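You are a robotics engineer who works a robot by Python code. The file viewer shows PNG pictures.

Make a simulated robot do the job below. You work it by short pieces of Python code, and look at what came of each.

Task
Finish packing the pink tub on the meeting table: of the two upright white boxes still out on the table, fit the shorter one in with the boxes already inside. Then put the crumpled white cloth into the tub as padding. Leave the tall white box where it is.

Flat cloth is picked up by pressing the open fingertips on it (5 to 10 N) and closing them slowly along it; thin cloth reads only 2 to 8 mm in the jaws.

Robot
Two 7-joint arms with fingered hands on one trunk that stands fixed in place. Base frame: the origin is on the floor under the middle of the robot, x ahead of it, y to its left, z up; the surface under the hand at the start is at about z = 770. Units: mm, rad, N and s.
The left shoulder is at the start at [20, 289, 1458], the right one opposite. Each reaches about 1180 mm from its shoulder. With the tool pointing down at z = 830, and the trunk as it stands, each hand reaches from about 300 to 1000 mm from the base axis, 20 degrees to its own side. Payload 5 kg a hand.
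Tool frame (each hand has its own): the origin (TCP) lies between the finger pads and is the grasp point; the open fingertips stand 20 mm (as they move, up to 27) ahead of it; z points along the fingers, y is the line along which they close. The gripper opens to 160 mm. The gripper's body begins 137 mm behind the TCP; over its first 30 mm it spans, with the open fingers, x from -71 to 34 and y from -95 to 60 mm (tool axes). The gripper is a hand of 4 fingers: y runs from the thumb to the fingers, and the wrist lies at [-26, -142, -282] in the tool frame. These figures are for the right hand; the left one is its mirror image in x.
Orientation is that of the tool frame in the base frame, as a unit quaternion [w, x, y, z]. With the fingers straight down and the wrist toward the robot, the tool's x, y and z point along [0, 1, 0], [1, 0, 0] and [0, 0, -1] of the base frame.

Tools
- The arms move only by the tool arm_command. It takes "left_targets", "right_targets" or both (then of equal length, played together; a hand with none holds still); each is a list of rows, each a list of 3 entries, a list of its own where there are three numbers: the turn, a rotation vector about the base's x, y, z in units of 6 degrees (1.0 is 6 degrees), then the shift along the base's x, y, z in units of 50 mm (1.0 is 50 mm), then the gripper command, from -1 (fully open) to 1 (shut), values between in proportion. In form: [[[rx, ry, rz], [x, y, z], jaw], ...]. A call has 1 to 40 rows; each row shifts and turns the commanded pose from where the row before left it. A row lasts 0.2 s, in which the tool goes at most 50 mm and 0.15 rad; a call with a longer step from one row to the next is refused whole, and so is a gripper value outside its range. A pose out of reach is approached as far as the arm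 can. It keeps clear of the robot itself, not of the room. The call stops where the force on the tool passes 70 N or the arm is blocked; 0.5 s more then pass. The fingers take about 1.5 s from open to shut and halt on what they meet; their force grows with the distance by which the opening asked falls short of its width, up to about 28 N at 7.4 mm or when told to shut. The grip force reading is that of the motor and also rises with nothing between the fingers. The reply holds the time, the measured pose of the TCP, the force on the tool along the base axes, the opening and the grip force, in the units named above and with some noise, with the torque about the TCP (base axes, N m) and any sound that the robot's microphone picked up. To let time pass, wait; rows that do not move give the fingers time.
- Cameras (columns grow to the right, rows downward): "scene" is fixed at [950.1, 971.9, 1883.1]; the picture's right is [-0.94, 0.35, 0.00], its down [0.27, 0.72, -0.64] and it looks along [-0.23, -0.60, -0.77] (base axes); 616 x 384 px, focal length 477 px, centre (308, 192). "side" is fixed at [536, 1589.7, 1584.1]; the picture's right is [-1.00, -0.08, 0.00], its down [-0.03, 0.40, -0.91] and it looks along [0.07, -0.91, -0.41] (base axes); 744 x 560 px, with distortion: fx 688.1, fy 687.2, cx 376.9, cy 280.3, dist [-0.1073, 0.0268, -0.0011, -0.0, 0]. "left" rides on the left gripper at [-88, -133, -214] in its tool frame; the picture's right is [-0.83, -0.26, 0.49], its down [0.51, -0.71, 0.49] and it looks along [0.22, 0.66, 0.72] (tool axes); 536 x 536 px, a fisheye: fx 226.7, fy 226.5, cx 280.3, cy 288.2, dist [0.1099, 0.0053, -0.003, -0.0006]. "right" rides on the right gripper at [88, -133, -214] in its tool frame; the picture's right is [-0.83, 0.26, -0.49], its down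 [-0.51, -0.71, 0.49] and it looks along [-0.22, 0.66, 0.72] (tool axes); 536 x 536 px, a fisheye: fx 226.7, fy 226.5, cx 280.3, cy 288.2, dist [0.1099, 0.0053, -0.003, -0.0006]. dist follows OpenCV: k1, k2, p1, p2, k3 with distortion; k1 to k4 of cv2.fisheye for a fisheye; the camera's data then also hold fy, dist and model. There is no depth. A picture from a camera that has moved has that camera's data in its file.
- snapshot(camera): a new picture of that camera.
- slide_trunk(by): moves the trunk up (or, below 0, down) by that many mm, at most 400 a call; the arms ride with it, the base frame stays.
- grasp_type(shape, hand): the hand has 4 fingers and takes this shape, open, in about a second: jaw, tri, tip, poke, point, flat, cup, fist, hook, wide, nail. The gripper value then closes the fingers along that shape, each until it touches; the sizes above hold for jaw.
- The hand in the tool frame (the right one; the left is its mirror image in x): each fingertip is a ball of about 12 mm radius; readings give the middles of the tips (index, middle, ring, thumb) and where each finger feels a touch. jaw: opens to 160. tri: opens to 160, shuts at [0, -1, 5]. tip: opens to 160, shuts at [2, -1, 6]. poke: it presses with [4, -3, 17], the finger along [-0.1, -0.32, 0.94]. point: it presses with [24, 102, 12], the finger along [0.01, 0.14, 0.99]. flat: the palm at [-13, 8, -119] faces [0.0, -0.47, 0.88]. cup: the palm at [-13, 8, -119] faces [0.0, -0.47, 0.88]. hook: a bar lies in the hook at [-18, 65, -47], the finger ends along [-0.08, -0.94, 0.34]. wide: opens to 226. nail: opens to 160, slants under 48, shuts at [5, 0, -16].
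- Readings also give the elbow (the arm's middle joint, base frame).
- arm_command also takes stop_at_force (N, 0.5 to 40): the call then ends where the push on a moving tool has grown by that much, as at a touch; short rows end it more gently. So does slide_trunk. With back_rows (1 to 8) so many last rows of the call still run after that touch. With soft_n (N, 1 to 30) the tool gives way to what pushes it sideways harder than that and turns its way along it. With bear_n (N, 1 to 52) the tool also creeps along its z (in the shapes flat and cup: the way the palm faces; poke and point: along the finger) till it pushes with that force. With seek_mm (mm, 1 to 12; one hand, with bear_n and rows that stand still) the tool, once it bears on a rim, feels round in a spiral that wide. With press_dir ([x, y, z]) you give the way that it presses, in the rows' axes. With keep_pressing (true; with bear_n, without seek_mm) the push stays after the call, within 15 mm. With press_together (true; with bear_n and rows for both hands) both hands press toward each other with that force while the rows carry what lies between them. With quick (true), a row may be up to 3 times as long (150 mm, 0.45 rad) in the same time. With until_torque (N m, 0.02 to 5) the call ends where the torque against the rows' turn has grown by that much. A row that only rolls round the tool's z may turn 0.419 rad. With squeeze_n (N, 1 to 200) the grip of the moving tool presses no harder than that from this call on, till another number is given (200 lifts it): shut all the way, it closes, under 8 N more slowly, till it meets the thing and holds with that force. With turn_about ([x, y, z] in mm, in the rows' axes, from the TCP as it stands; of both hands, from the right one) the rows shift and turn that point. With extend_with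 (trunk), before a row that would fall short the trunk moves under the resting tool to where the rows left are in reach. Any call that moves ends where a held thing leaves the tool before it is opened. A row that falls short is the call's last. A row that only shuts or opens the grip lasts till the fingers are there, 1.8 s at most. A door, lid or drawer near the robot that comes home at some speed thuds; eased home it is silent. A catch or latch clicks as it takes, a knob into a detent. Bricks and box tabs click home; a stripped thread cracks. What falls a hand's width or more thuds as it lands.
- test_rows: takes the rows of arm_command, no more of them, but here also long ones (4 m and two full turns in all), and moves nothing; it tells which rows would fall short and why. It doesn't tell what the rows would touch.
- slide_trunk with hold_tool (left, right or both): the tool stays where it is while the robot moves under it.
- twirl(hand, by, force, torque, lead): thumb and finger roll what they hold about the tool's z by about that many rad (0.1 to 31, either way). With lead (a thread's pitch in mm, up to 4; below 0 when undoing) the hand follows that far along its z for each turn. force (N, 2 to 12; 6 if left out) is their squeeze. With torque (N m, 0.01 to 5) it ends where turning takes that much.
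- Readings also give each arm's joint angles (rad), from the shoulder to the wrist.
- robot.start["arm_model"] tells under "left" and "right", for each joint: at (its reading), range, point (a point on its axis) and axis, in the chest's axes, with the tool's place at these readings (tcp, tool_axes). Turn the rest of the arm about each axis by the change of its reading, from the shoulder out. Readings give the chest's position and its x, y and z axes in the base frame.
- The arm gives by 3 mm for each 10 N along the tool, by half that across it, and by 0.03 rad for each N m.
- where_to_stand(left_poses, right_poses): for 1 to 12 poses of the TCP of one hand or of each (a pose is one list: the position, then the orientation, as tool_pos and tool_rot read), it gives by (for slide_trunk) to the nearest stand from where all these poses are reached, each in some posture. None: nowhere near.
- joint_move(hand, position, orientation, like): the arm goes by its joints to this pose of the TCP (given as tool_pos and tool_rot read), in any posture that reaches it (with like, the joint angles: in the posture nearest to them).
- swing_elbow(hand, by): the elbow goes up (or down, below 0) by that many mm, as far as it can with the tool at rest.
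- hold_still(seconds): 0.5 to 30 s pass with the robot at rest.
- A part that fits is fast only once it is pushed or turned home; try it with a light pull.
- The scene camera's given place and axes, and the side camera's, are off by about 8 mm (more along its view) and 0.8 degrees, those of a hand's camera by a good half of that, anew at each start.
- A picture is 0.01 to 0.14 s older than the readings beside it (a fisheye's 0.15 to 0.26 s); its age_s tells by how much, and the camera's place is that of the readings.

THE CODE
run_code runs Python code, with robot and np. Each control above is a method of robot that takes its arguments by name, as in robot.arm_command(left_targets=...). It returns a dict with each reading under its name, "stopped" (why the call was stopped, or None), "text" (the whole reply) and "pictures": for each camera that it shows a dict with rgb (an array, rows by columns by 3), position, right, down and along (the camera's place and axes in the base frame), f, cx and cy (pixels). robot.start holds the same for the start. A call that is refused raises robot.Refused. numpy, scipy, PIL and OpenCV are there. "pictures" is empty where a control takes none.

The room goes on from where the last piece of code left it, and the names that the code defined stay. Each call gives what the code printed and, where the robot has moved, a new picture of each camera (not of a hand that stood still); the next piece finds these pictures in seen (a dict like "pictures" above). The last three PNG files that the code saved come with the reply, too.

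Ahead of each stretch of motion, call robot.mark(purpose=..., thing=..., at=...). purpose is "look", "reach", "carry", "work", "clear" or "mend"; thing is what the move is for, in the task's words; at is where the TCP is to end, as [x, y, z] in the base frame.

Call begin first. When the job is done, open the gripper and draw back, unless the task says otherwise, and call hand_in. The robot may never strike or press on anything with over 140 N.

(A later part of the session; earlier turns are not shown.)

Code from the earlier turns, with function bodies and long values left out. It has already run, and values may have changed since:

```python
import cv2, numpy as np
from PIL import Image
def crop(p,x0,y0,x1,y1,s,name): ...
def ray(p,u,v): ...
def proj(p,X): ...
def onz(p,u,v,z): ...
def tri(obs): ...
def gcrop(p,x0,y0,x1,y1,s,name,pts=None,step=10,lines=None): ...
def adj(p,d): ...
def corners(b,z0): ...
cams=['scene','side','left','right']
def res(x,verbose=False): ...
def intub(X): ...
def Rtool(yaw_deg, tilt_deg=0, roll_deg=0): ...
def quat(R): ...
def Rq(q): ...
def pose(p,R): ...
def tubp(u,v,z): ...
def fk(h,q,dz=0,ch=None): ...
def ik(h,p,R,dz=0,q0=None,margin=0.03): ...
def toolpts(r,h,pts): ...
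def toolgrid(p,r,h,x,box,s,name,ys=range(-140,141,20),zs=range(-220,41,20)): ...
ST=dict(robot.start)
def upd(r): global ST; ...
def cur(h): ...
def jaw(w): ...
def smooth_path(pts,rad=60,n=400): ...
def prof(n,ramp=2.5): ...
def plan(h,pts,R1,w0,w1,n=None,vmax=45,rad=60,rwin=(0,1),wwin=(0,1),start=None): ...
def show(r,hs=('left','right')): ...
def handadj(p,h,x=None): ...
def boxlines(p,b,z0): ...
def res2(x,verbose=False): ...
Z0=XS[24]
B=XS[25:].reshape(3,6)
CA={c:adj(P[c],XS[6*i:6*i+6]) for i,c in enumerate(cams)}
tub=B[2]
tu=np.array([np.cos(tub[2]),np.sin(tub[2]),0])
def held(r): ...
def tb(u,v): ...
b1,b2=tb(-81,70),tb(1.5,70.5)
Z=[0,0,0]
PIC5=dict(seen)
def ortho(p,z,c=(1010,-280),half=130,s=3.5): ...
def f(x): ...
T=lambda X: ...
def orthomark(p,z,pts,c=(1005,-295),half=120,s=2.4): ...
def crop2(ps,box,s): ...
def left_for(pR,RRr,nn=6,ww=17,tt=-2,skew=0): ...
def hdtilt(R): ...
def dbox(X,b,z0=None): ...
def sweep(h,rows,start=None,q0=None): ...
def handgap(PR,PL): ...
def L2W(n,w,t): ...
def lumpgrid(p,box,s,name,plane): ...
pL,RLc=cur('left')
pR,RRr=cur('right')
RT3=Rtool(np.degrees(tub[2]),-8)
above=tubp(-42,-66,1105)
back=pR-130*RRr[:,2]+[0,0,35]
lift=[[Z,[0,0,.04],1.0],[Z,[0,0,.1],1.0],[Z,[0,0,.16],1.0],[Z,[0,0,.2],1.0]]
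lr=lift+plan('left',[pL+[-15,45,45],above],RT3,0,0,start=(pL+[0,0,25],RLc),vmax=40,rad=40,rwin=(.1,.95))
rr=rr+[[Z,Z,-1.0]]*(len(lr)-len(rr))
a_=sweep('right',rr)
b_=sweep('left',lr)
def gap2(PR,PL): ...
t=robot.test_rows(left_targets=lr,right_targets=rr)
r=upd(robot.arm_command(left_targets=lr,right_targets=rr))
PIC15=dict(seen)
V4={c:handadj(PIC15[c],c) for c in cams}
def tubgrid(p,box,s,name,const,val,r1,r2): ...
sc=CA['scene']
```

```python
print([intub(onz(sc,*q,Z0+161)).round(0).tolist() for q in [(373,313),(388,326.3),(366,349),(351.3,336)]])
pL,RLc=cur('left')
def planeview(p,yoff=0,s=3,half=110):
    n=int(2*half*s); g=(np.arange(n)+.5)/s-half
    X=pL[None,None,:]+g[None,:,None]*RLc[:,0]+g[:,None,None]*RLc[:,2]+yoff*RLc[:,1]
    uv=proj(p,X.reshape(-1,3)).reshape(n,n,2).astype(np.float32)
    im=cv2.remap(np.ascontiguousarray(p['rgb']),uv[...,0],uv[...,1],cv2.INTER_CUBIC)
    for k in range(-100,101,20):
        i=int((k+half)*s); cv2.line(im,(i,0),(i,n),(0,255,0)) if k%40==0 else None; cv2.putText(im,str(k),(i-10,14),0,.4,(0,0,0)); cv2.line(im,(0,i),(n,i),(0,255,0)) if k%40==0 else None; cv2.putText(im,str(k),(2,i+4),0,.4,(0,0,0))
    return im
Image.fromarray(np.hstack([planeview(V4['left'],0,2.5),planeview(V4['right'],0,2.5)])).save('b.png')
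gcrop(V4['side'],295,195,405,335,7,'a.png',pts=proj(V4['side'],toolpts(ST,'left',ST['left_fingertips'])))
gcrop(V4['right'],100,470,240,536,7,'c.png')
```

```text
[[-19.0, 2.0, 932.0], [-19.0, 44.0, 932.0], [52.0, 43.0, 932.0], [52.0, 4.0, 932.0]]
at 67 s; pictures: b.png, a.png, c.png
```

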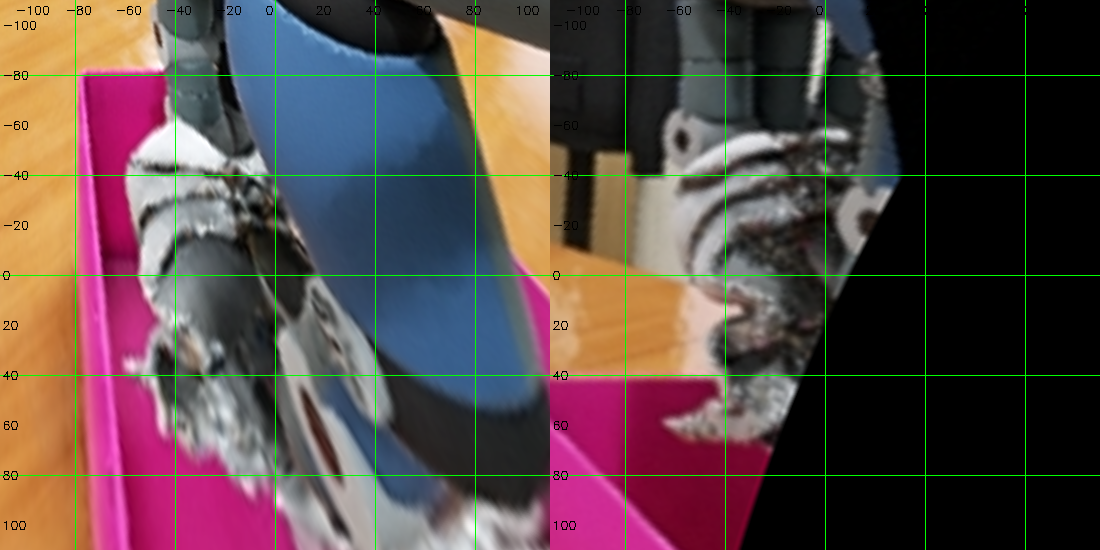

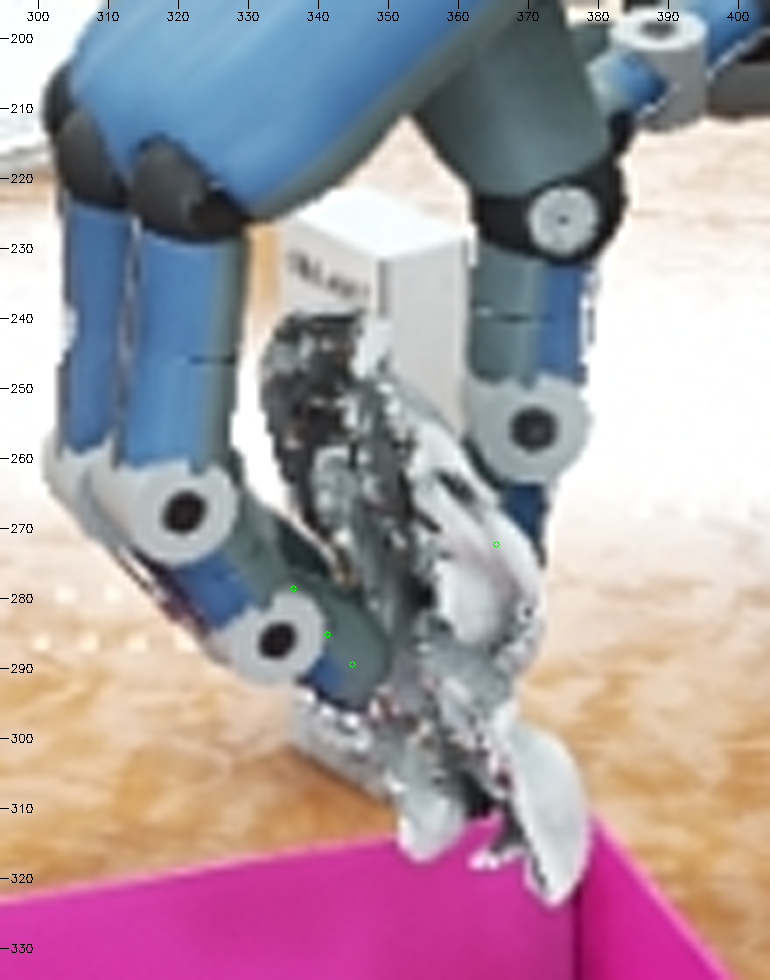

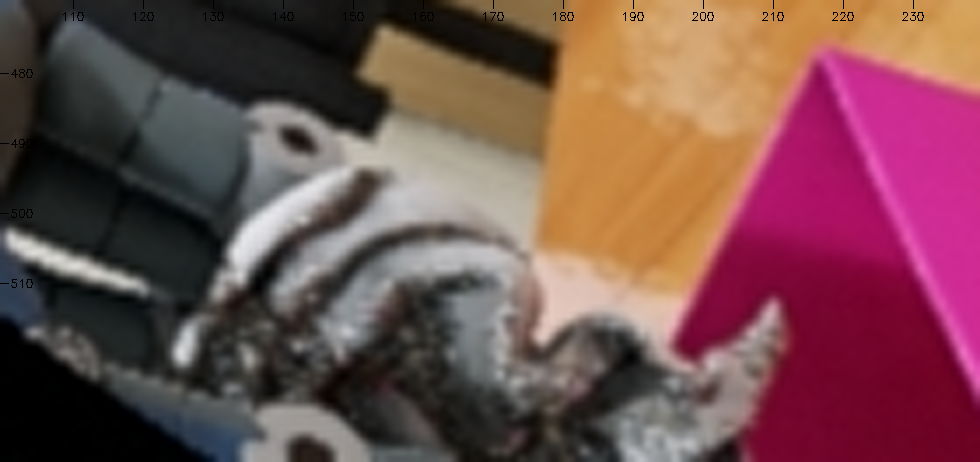

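```python
def intool(X): return (RLc.T@(X-pL)).round(0)
X,e=tri([(V4['left'],330,321.5),(V4['right'],210.5,512)]); print('spike',intool(X),e,proj(V4['side'],X))
X,e=tri([(V4['left'],300.5,291),(V4['right'],154,494)]); print('E',intool(X),e,proj(V4['side'],X))
X,e=tri([(V4['left'],315.5,316),(V4['right'],175,506.5)]); print('fin',intool(X),e,proj(V4['side'],X))
def onplane(p,u,v,y):
    o,d=ray(p,u,v); s=(y-(o-pL)@RLc[:,1])/(d@RLc[:,1]); return o+s*d
for uv in ((391.5,276.5),(396.5,265),(399.5,257),(380,273)):
    print(uv,[(intool(onplane(V4['scene'],*uv,y)).tolist(),proj(V4['side'],onplane(V4['scene'],*uv,y))[0].round(0).tolist()) for y in (-25,-15,-5,5,15)])
gcrop(V4['scene'],355,230,410,290,16,'a.png',step=5)
```

```text
spike [-57.  15.  64.] [0.2, 0.2] [[337.655 294.872]]
E [-55.   9. -34.] [1.0, 1.0] [[332.589 246.642]]
fin [-53.  -2.   3.] [0.8, 0.8] [[341.905 264.039]]
(391.5, 276.5) [([56.0, -25.0, 116.0], [384.0, 340.0]), ([62.0, -15.0, 89.0], [378.0, 331.0]), ([69.0, -5.0, 63.0], [372.0, 321.0]), ([75.0, 5.0, 37.0], [365.0, 311.0]), ([81.0, 15.0, 11.0], [359.0, 301.0])]
(396.5, 265) [([64.0, -25.0, 48.0], [380.0, 309.0]), ([70.0, -15.0, 23.0], [374.0, 300.0]), ([76.0, -5.0, -1.0], [368.0, 290.0]), ([83.0, 5.0, -25.0], [361.0, 280.0]), ([89.0, 15.0, -50.0], [355.0, 270.0])]
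(399.5, 257) [([68.0, -25.0, 6.0], [378.0, 289.0]), ([74.0, -15.0, -17.0], [372.0, 280.0]), ([81.0, -5.0, -40.0], [366.0, 270.0]), ([87.0, 5.0, -63.0], [359.0, 260.0]), ([93.0, 15.0, -86.0], [352.0, 250.0])]
(380, 273) [([25.0, -25.0, 143.0], [379.0, 345.0]), ([32.0, -15.0, 116.0], [374.0, 336.0]), ([40.0, -5.0, 89.0], [368.0, 327.0]), ([47.0, 5.0, 62.0], [362.0, 317.0]), ([54.0, 15.0, 35.0], [355.0, 307.0])]
at 67 s; pictures: a.png
```

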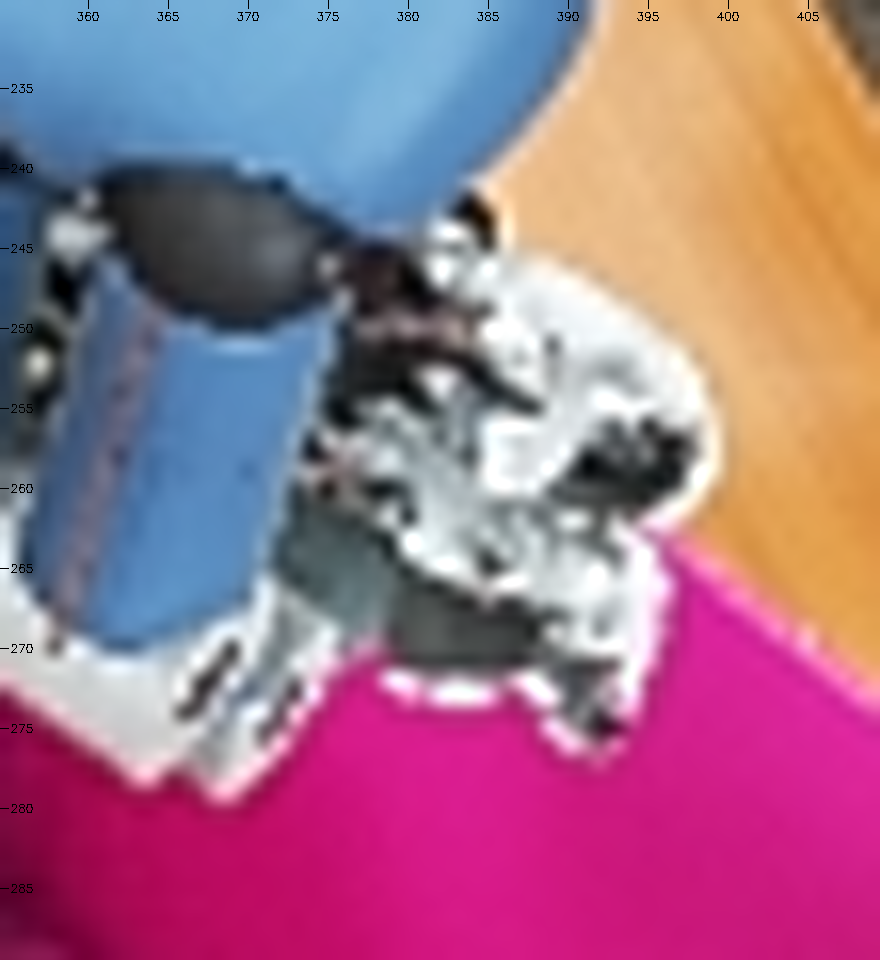

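```python
RT4=Rtool(np.degrees(tub[2])-13,-12); e1=tubp(-47,-59.5,1075); e2=tubp(-47,-59.5,962)
robot.mark(purpose='carry',thing='crumpled white cloth',at=tubp(-47,-59.5,843).tolist())
rows=plan('left',[e1,e2],RT4,0,0,vmax=22,rad=15,rwin=(0,.3))
t=robot.test_rows(left_targets=rows+[[Z,[0,0,-.8],1.0]]*3); print(len(rows),t['text'])
if 'every row is in reach' in t['text']:
    r=upd(robot.arm_command(left_targets=rows)); show(r,['left']); print(intub(cur('left')[0]),hdtilt(cur('left')[1]))
```

```text
9 every row is in reach
left fingertips at the last pose, as now bent (base frame): [[686.0, 501.0, 833.0], [679.0, 529.0, 833.0], [677.0, 558.0, 839.0], [634.0, 500.0, 845.0]]
stopped None t 69.2
left {'tool_pos': [661.1, 506.0, 963.6], 'tool_rot': [-0.066, 0.627, 0.772, -0.081], 'wrist_force': [-0.3, 0.3, -0.4], 'moment': [-0.03, 0.0, 0.04], 'grip_width': 26.3, 'grasp_force': 8.4, 'shape': 'jaw', 'fingertips': [[-9.6, 23.1, 6.0], [18.8, 23.5, 6.2], [48.1, 26.0, 0.7], [-0.2, -26.7, 4.0]], 'touch': [[-11.2, 13.7, 5.7], [17.0, 12.9, 6.5], None, [2.1, -16.6, 3.8]], 'joint angles': [2.276, 1.124, 0.742, 1.794, 1.473, 1.03, -2.283], 'elbow': [199.3, 684.2, 1360.6]}
{"left joints allow a turn about the tool's z of": [0.349, -2.618], 'trunk travel left (down, up)': [-243.0, 447.0], 'chest position': [8.8, 5.2, 1240.9], 'chest axes': [[1.0, 0.0, -0.0071], [0.0, 1.0, -0.004], [0.0071, 0.004, 1.0]]}
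[-46.566 -61.041 963.6  ] (np.float64(12.0), np.float64(-12.0), np.float64(0.0))
at 69 s; pictures: scene, left, side
```

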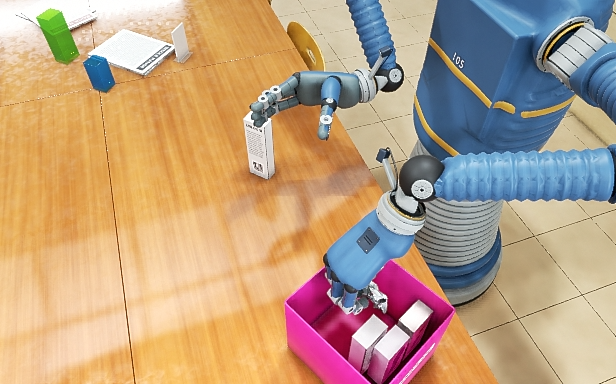

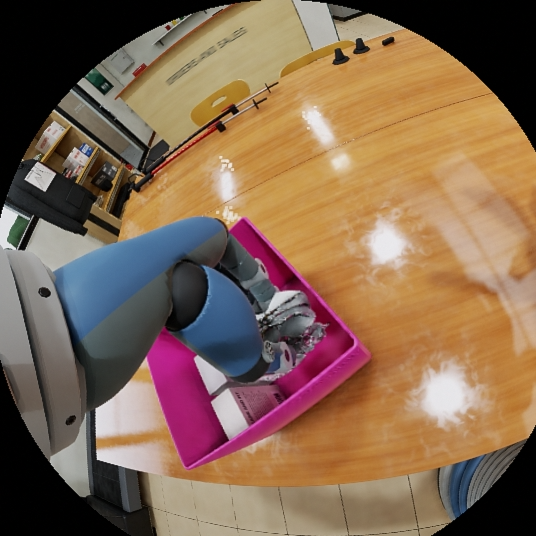

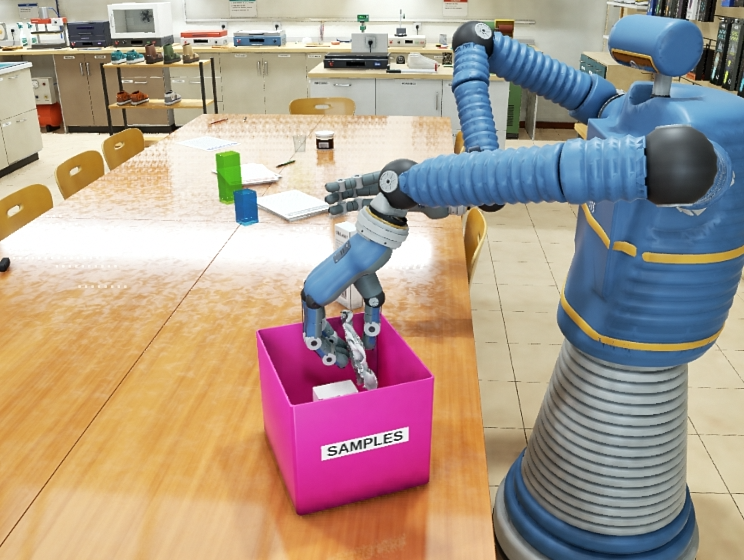

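```python
PIC16=dict(seen); V5={c:handadj(PIC16[c],c) for c in ('scene','side','left')}
ft=toolpts(ST,'left',ST['left_fingertips']); print([intub(x).round(0) for x in ft])
gcrop(V5['scene'],315,255,415,365,9,'a.png',pts=proj(V5['scene'],np.r_[ft,[tubp(-19,2,932),tubp(52,4,932)]]))
gcrop(V5['side'],290,280,400,410,7,'b.png',pts=proj(V5['side'],ft))
gcrop(V5['left'],180,250,380,460,5,'c.png')
# ring joint hubs
for a,b in (((346.5,310),(330,358.5)),):
    pass
```

```text
[array([-28., -75., 953.]), array([-21., -48., 953.]), array([-11., -20., 958.]), array([-73., -55., 965.])]
at 69 s; pictures: a.png, b.png, c.png
```

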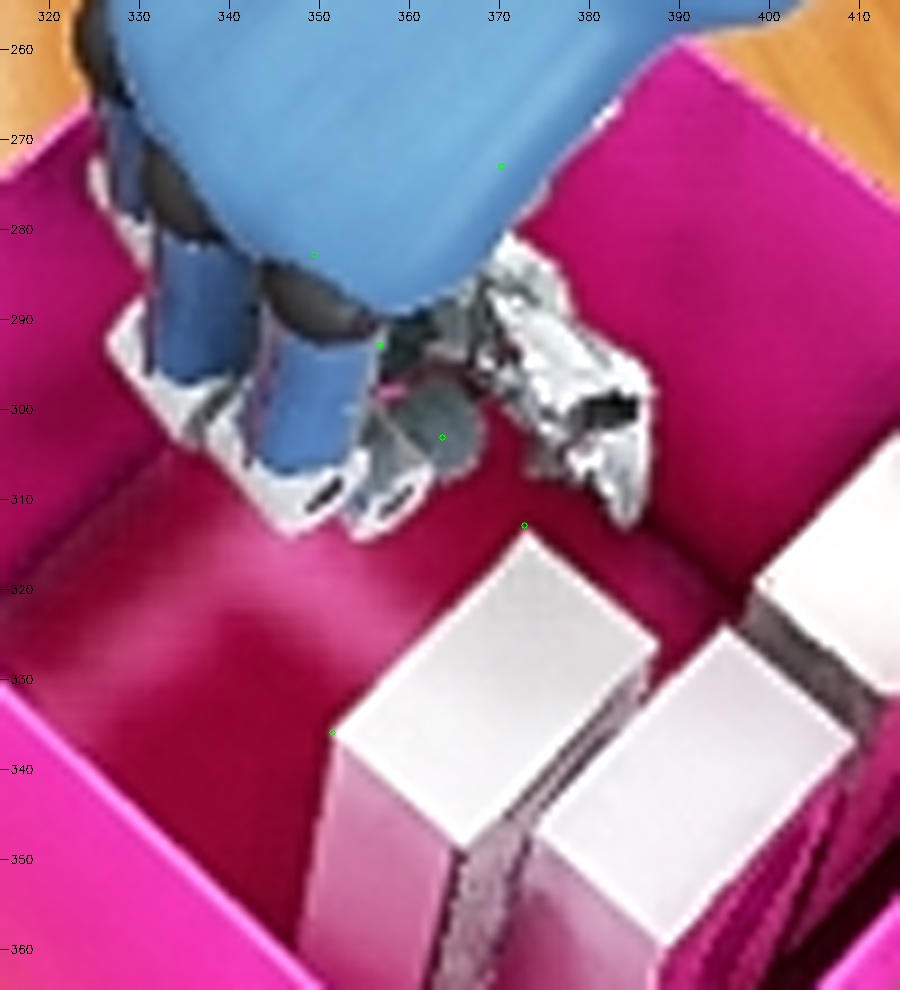

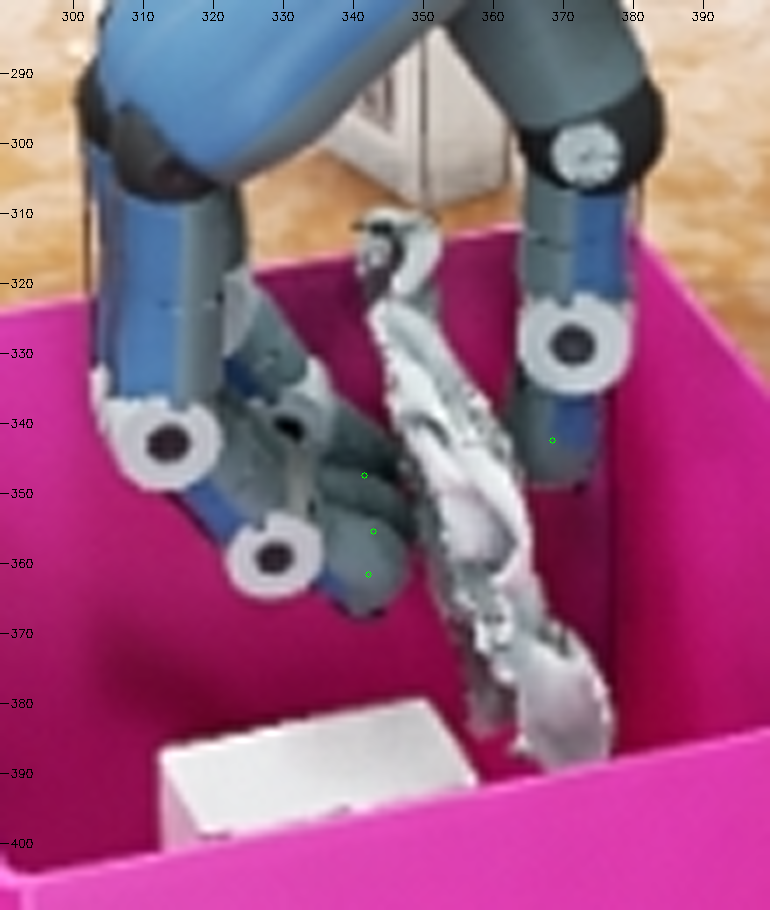

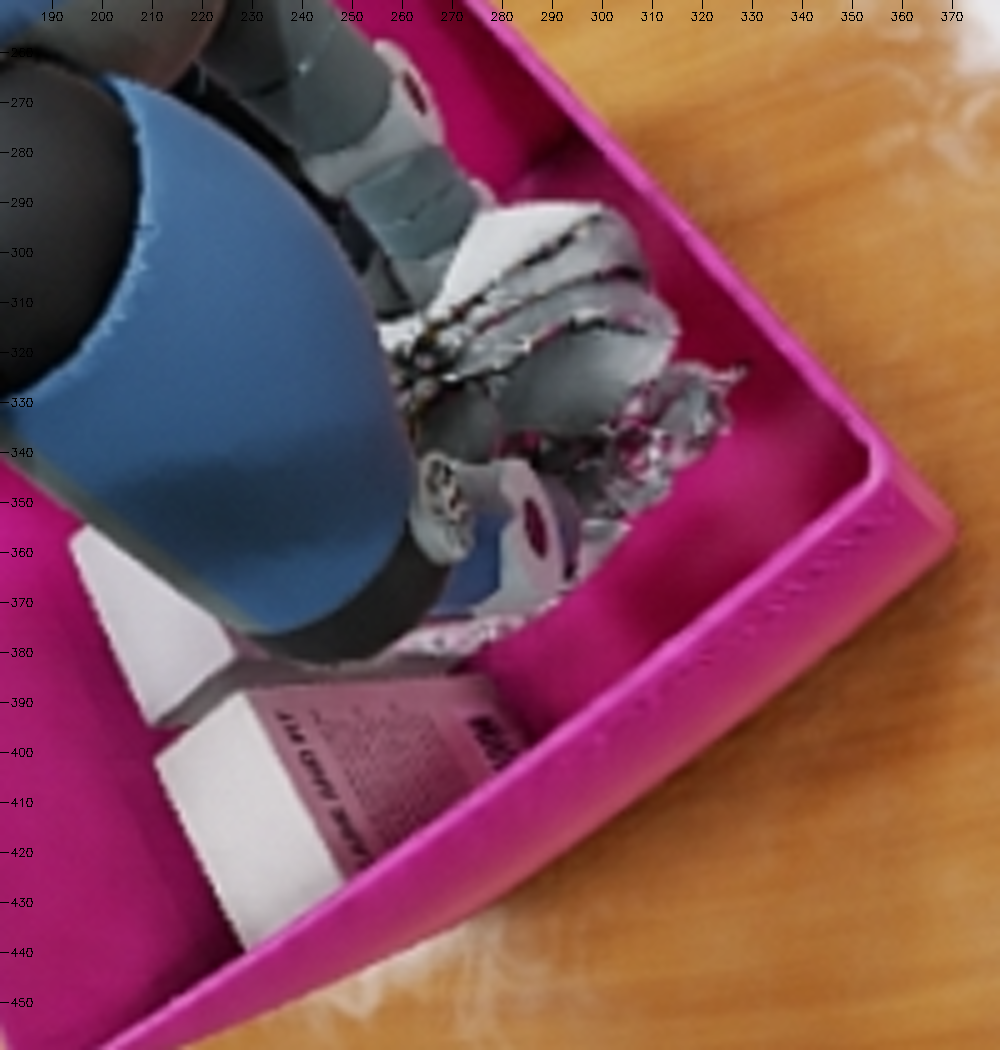

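```python
for nme,a,b in (('PIP',(350.7,309.3),(313.5,343)),('DIP',(358.7,310),(328.7,359.3)),('bump',(386.5,299),(361,356)),('Ntop',(371,282),(346,313))):
    X,e=tri([(V5['scene'],*a),(V5['side'],*b)]); print(nme,intub(X).round(0),e)
for uv,y in (((384,313),-7),):
    o,d=ray(V5['scene'],*uv); p_,R_=cur('left'); s_=(y-(o-p_)@R_[:,1])/(d@R_[:,1]); print(intub(o+s_*d))
print([intub(onz(V5['scene'],*q,Z0+161)).round(0).tolist() for q in [(373,313.3),(387.7,326.3),(366,349),(351.3,336)]])
```

```text
PIP [  40.  -16. 1007.] [0.0, 0.0]
DIP [ 15. -13. 972.] [0.4, 0.4]
bump [-36.  15. 984.] [2.7, 2.7]
Ntop [ -15.  -14. 1054.] [3.0, 3.0]
[-50.243  12.482 901.723]
[[-19.0, 3.0, 932.0], [-18.0, 44.0, 932.0], [52.0, 43.0, 932.0], [52.0, 4.0, 932.0]]
at 69 s; pictures: none, as the robot has not moved
```

```python
robot.mark(purpose='carry',thing='crumpled white cloth',at=tubp(-46,-58,843).tolist())
rows=plan('left',[tubp(-46,-58,868)],RT4,0,0,vmax=18)
r=upd(robot.arm_command(left_targets=rows)); show(r,['left']); print(intub(cur('left')[0]))
if r['stopped'] is None and np.linalg.norm(r['left_wrist_force'])<2.5:
    r=upd(robot.arm_command(left_targets=[[Z,[0,0,-.1],1.0]]*3+[[Z,[0,0,-.06],1.0]]*5,stop_at_force=2.0)); show(r,['left']); print(intub(cur('left')[0]))
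```

```text
stopped None t 72.0
left {'tool_pos': [662.6, 508.1, 868.2], 'tool_rot': [-0.064, 0.624, 0.774, -0.081], 'wrist_force': [-0.4, 0.6, -0.6], 'moment': [0.0, 0.0, 0.01], 'grip_width': 25.9, 'grasp_force': 8.1, 'shape': 'jaw', 'fingertips': [[-9.6, 23.1, 6.0], [18.8, 23.5, 6.2], [48.1, 26.0, 0.7], [-1.0, -27.3, 4.5]], 'touch': [[-11.0, 13.7, 6.6], [18.8, 12.9, 7.5], None, [1.8, -15.7, 5.0]], 'joint angles': [2.119, 1.11, 0.71, 1.785, 1.344, 0.878, -2.18], 'elbow': [221.4, 680.7, 1334.9]}
{"left joints allow a turn about the tool's z of": [0.349, -2.618], 'trunk travel left (down, up)': [-243.0, 447.0], 'chest position': [9.3, 4.3, 1240.0], 'chest axes': [[1.0, 0.0, -0.0072], [0.0, 1.0, -0.004], [0.0072, 0.004, 1.0]]}
[-44.319 -59.771 868.2  ]
stopped stopped in row 6 (left hand): the force on the tool changed by as much as was asked; the commanded pose now lies on the row's line, as far along as the tool got t 73.7
left {'tool_pos': [662.5, 509.0, 852.7], 'tool_rot': [-0.064, 0.624, 0.774, -0.08], 'wrist_force': [-0.6, 0.1, 1.8], 'moment': [0.04, 0.03, 0.02], 'grip_width': 25.9, 'grasp_force': 8.4, 'shape': 'jaw', 'fingertips': [[-9.6, 23.1, 6.0], [18.8, 23.5, 6.2], [48.1, 26.0, 0.7], [-1.0, -27.3, 4.5]], 'touch': [[-10.1, 14.2, 5.8], [19.2, 12.8, 6.5], None, [1.9, -17.2, 4.9]], 'joint angles': [2.094, 1.101, 0.7, 1.775, 1.326, 0.85, -2.166], 'elbow': [224.7, 678.3, 1330.9]}
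{"left joints allow a turn about the tool's z of": [0.349, -2.618], 'trunk travel left (down, up)': [-243.0, 447.0], 'chest position': [9.3, 4.3, 1240.0], 'chest axes': [[1.0, 0.0, -0.0072], [0.0, 1.0, -0.004], [0.0072, 0.004, 1.0]], 'stopped in row 6 (left hand)': "the force on the tool changed by as much as was asked; the commanded pose now lies on the row's line, as far along as the tool got"}
[-44.03  -58.913 852.7  ]
at 74 s; pictures: scene, left, side
```

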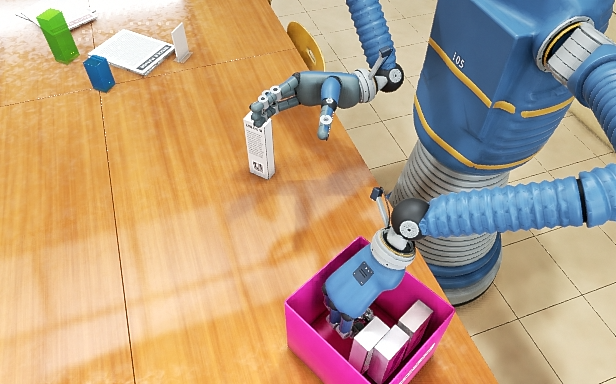

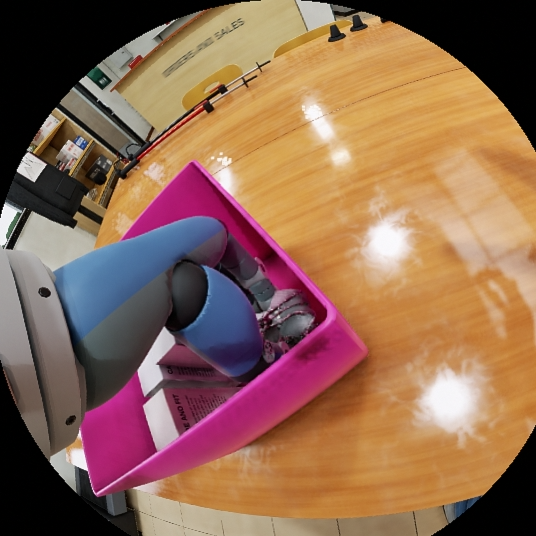

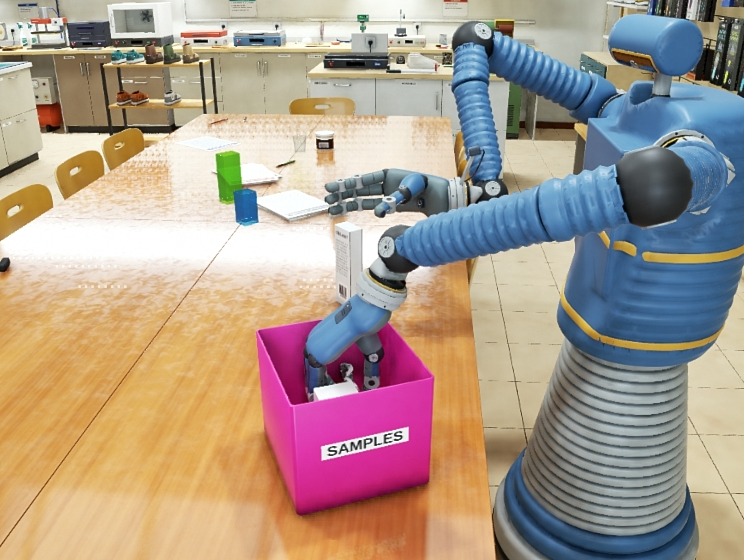

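```python
p,R=cur('left'); yh=R[:,1].copy(); yh[2]=0; yh/=np.linalg.norm(yh)
robot.mark(purpose='clear',thing='crumpled white cloth',at=[float(p[0]+15),float(p[1]),1100.])
rows=[[Z,(yh*3/50+[0,0,.02]).tolist(),jaw(w)] for w in (38,50,62,74,84)]+[[Z,Z,jaw(84)]]
r=upd(robot.arm_command(left_targets=rows)); show(r,['left']); print(intub(cur('left')[0]))
```

```text
stopped None t 75.4
left {'tool_pos': [676.8, 512.8, 859.5], 'tool_rot': [-0.064, 0.624, 0.774, -0.081], 'wrist_force': [0.4, 0.5, 0.6], 'moment': [0.01, 0.0, 0.03], 'grip_width': 82.7, 'grasp_force': 0.1, 'shape': 'jaw', 'fingertips': [[-10.5, 54.1, 5.7], [19.1, 53.5, 6.7], [48.7, 55.1, 0.5], [-0.2, -55.7, 3.9]], 'joint angles': [2.089, 1.079, 0.709, 1.733, 1.365, 0.843, -2.199], 'elbow': [233.8, 676.1, 1333.2]}
{"left joints allow a turn about the tool's z of": [0.349, -2.443], 'trunk travel left (down, up)': [-243.0, 447.0], 'chest position': [9.4, 4.3, 1240.0], 'chest axes': [[1.0, 0.0, -0.0073], [0.0, 1.0, -0.004], [0.0073, 0.004, 1.0]]}
[-29.463 -61.509 859.5  ]
at 75 s; pictures: scene, left, side
```

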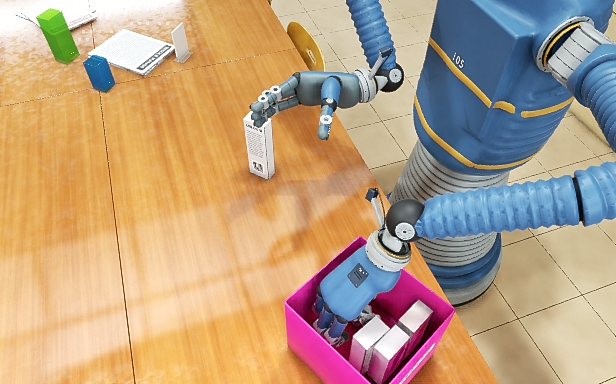

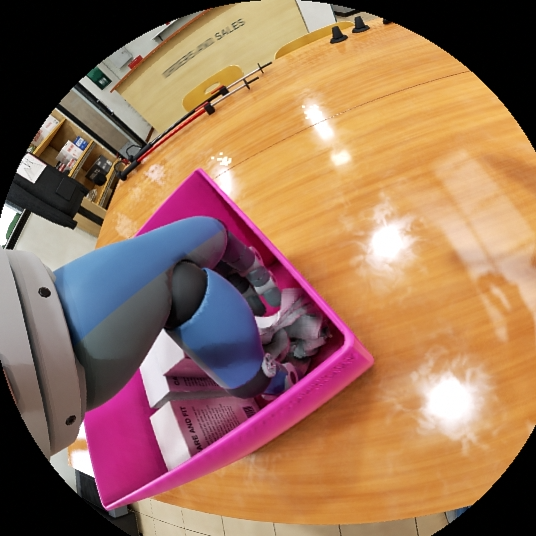

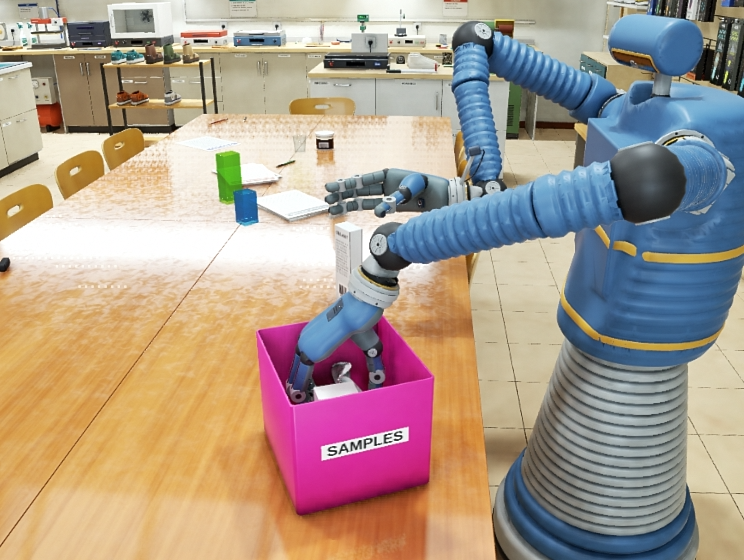

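```python
V6={c:handadj(robot.snapshot(camera=c)['pictures'][c],c) for c in ('scene','side','left')}
ft=toolpts(ST,'left',ST['left_fingertips']); print([intub(x).round(0) for x in ft])
gcrop(V6['side'],280,310,400,410,8,'a.png',pts=proj(V6['side'],np.r_[ft,[tubp(u,-15,930) for u in (-40,-20,0,20)]]))
gcrop(V6['left'],205,240,355,420,5,'b.png')
gcrop(V6['scene'],305,280,405,375,9,'c.png',pts=proj(V6['scene'],ft))
```

```text
[array([ 19., -83., 843.]), array([ 24., -54., 842.]), array([ 34., -26., 848.]), array([-83., -50., 867.])]
at 75 s; pictures: a.png, b.png, c.png
```

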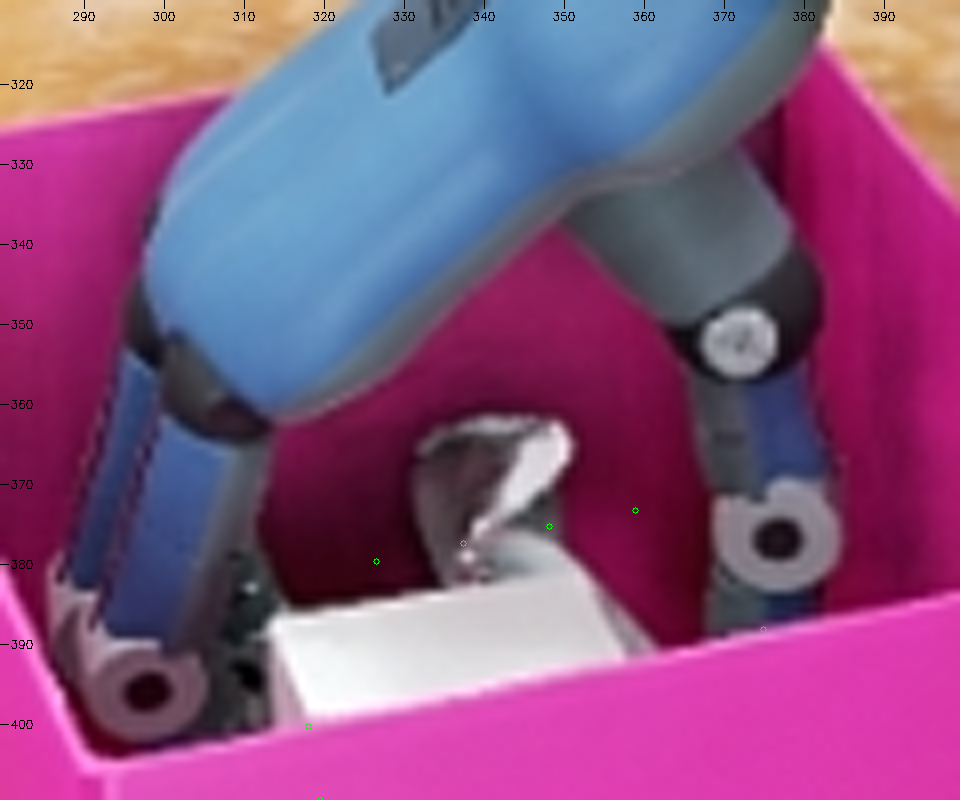

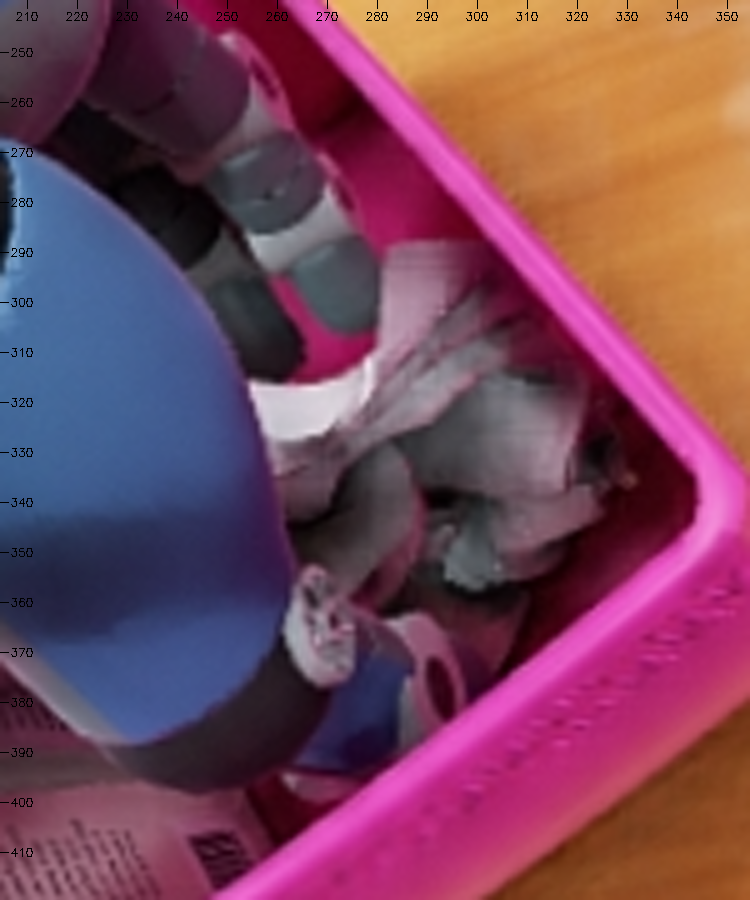

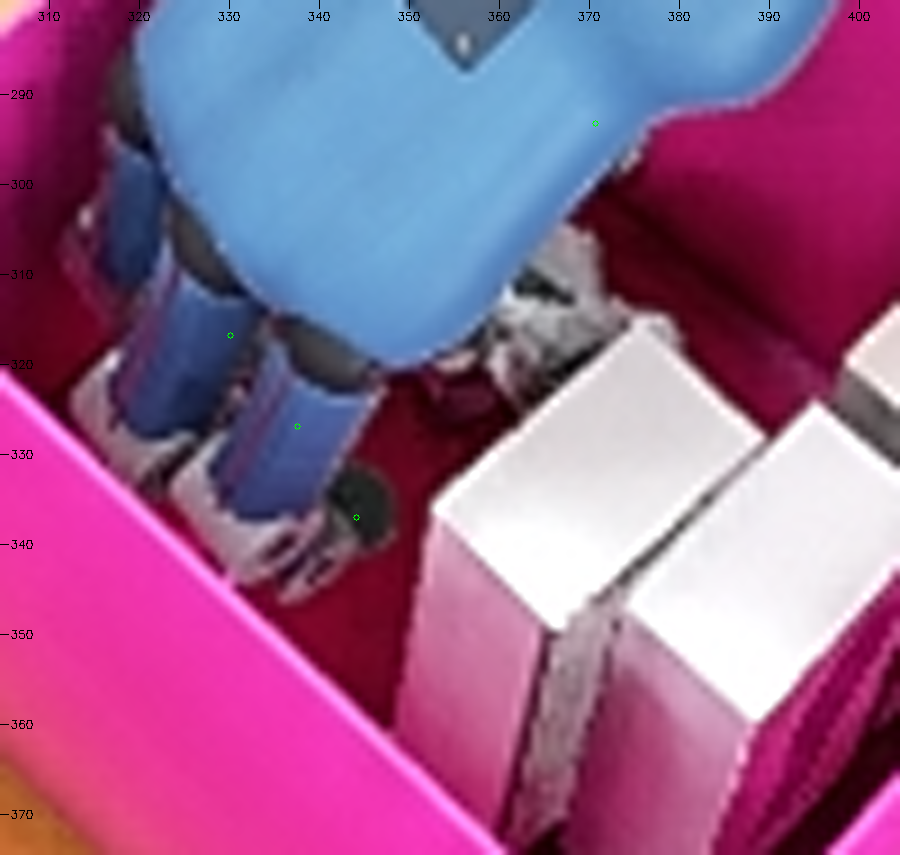

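```python
p,R=cur('left')
endp=p+12*tu+[0,0,275]
robot.mark(purpose='clear',thing='crumpled white cloth',at=endp.tolist())
rows=[[Z,(tu*5/50+[0,0,.08]).tolist(),jaw(84)],[Z,(tu*5/50+[0,0,.2]).tolist(),jaw(84)],[Z,(tu*2/50+[0,0,.32]).tolist(),jaw(84)]]+[[Z,[0,0,s_],jaw(84)] for s_ in (.42,.5,.6,.7,.75)]+[[Z,[0,0,s_],jaw(w)] for s_,w in ((.75,110),(.6,140),(.4,160),(.18,160))]
print(sum(r_[1][2] for r_ in rows[:8])*50+p[2])
r=upd(robot.arm_command(left_targets=rows)); show(r,['left'])
```

```text
1038.0
stopped None t 78.2
left {'tool_pos': [687.2, 518.2, 1131.5], 'tool_rot': [-0.061, 0.625, 0.774, -0.081], 'wrist_force': [-0.6, 0.2, 0.4], 'moment': [-0.01, 0.0, 0.03], 'grip_width': 152.1, 'grasp_force': 0.1, 'shape': 'jaw', 'fingertips': [[-11.7, 86.7, 7.4], [18.7, 91.8, 5.3], [47.4, 91.8, 1.4], [-0.5, -92.4, 2.5]], 'joint angles': [2.428, 1.038, 0.846, 1.606, 1.693, 1.251, -2.466], 'elbow': [199.4, 659.3, 1410.0]}
{"left joints allow a turn about the tool's z of": [0.349, -2.094], 'trunk travel left (down, up)': [-243.0, 447.0], 'chest position': [9.4, 5.5, 1239.8], 'chest axes': [[1.0, 0.0, -0.0071], [0.0, 1.0, -0.0039], [0.0071, 0.0039, 1.0]]}
at 78 s; pictures: scene, left, side
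```

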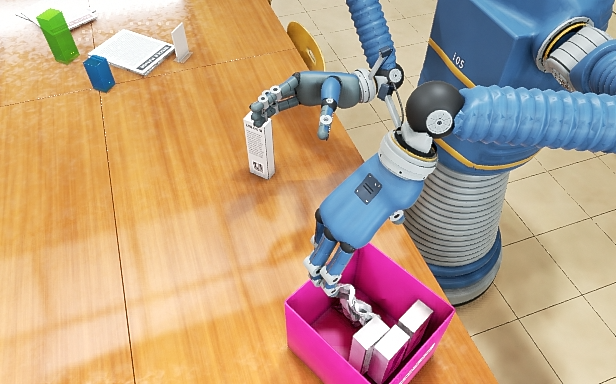

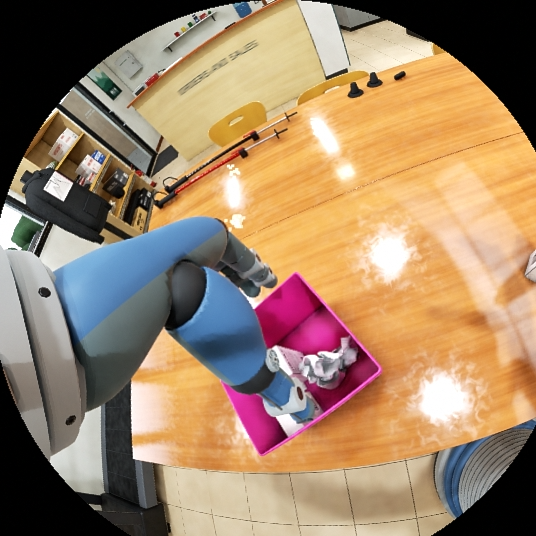

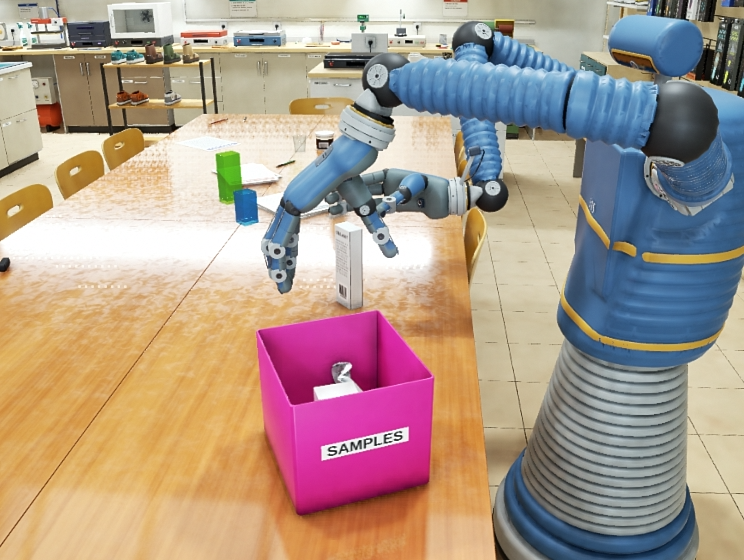

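```python
r=upd(robot.hold_still(seconds=2))
V7={c:handadj(robot.snapshot(camera=c)['pictures'][c],c) for c in ('scene','side','left')}
pts=list(corners(tub,Z0).values())+[v for b in (b1,b2) for k,v in corners(b,Z0+3).items() if len(k)==1]
gcrop(V7['scene'],275,225,465,384,5,'a.png',pts=proj(V7['scene'],pts))
gcrop(V7['side'],245,205,445,420,4,'b.png',pts=proj(V7['side'],list(corners(B[1],Z0).values())+list(corners(tub,Z0).values())+[tubp(-10,-30,z) for z in (900,930,960)]))
gcrop(V7['left'],240,262,392,462,5,'c.png')
print([intub(onz(V7['scene'],*q,Z0+161)).round(0).tolist() for q in [(375.5,315),(389.5,328),(366.3,349.7),(352.5,336)]])
```

```text
[[-20.0, 9.0, 932.0], [-18.0, 49.0, 932.0], [52.0, 45.0, 932.0], [50.0, 6.0, 932.0]]
at 83 s; pictures: scene, side, a.png, b.png, c.png
```

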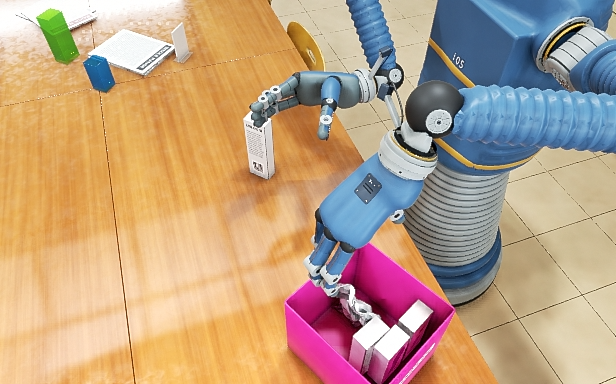

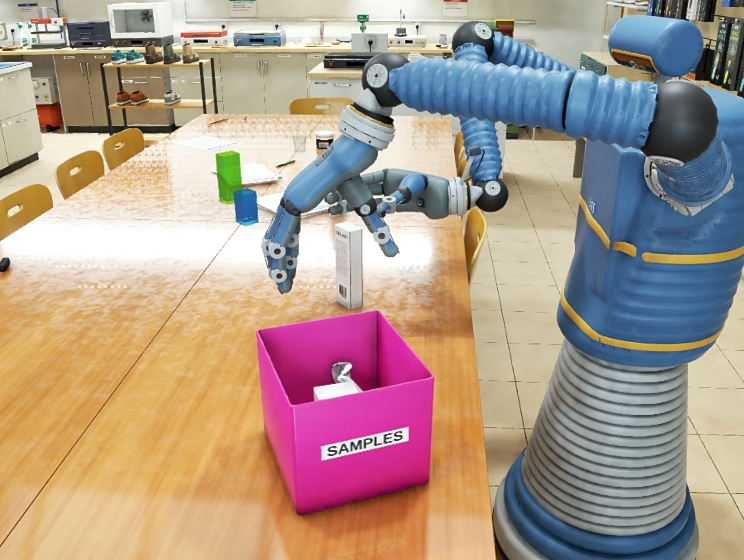

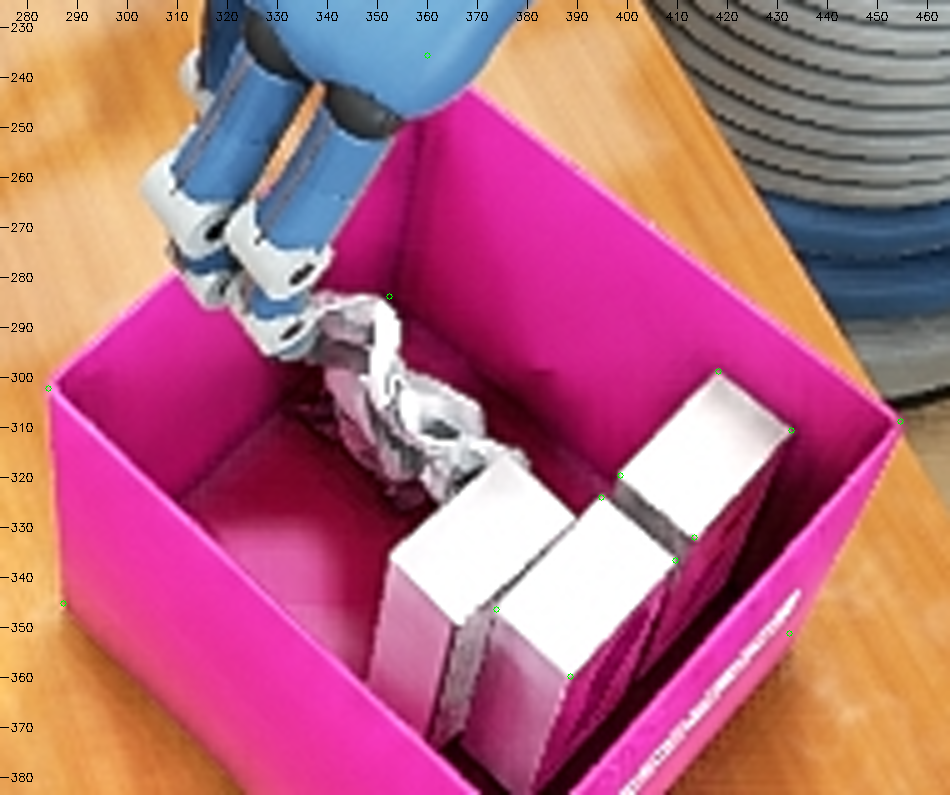

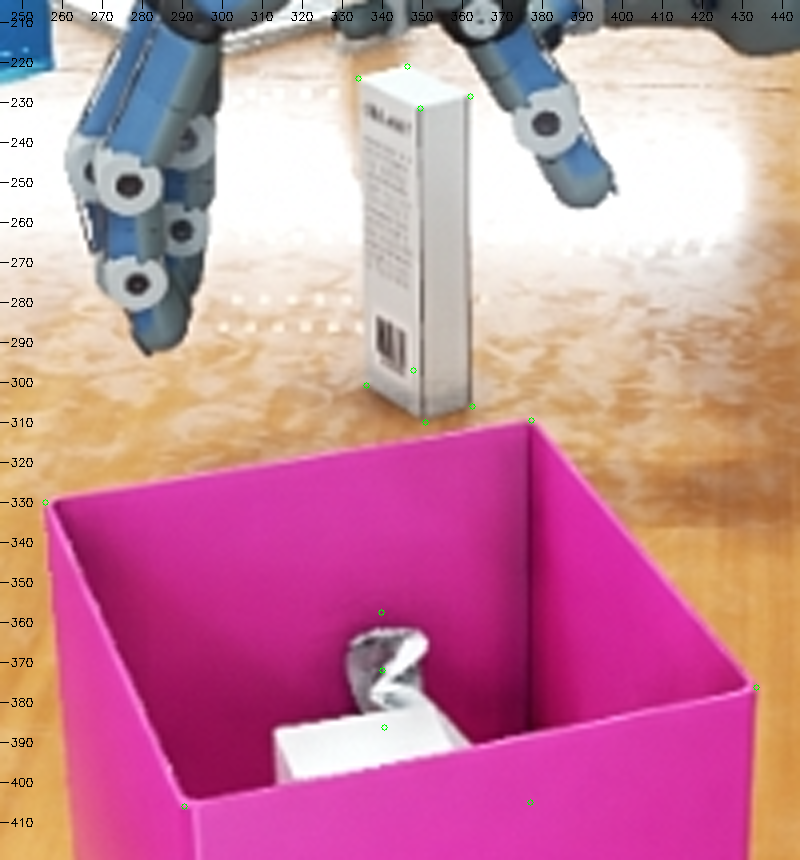

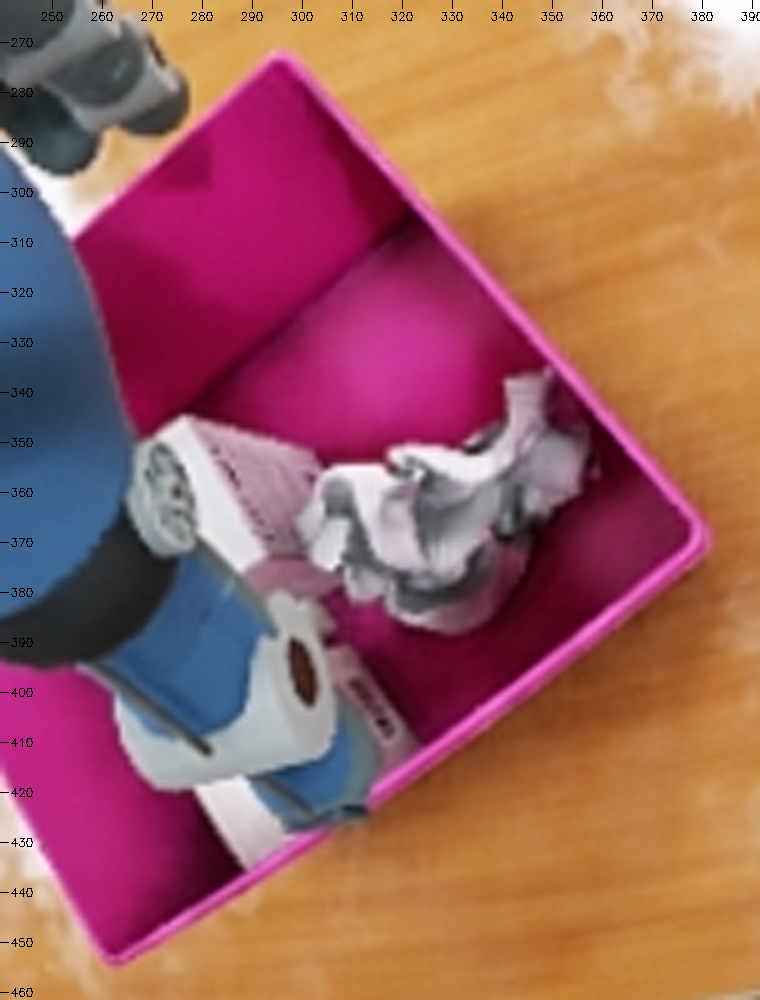

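Request:
hand_in()

```text
Handed in.
```

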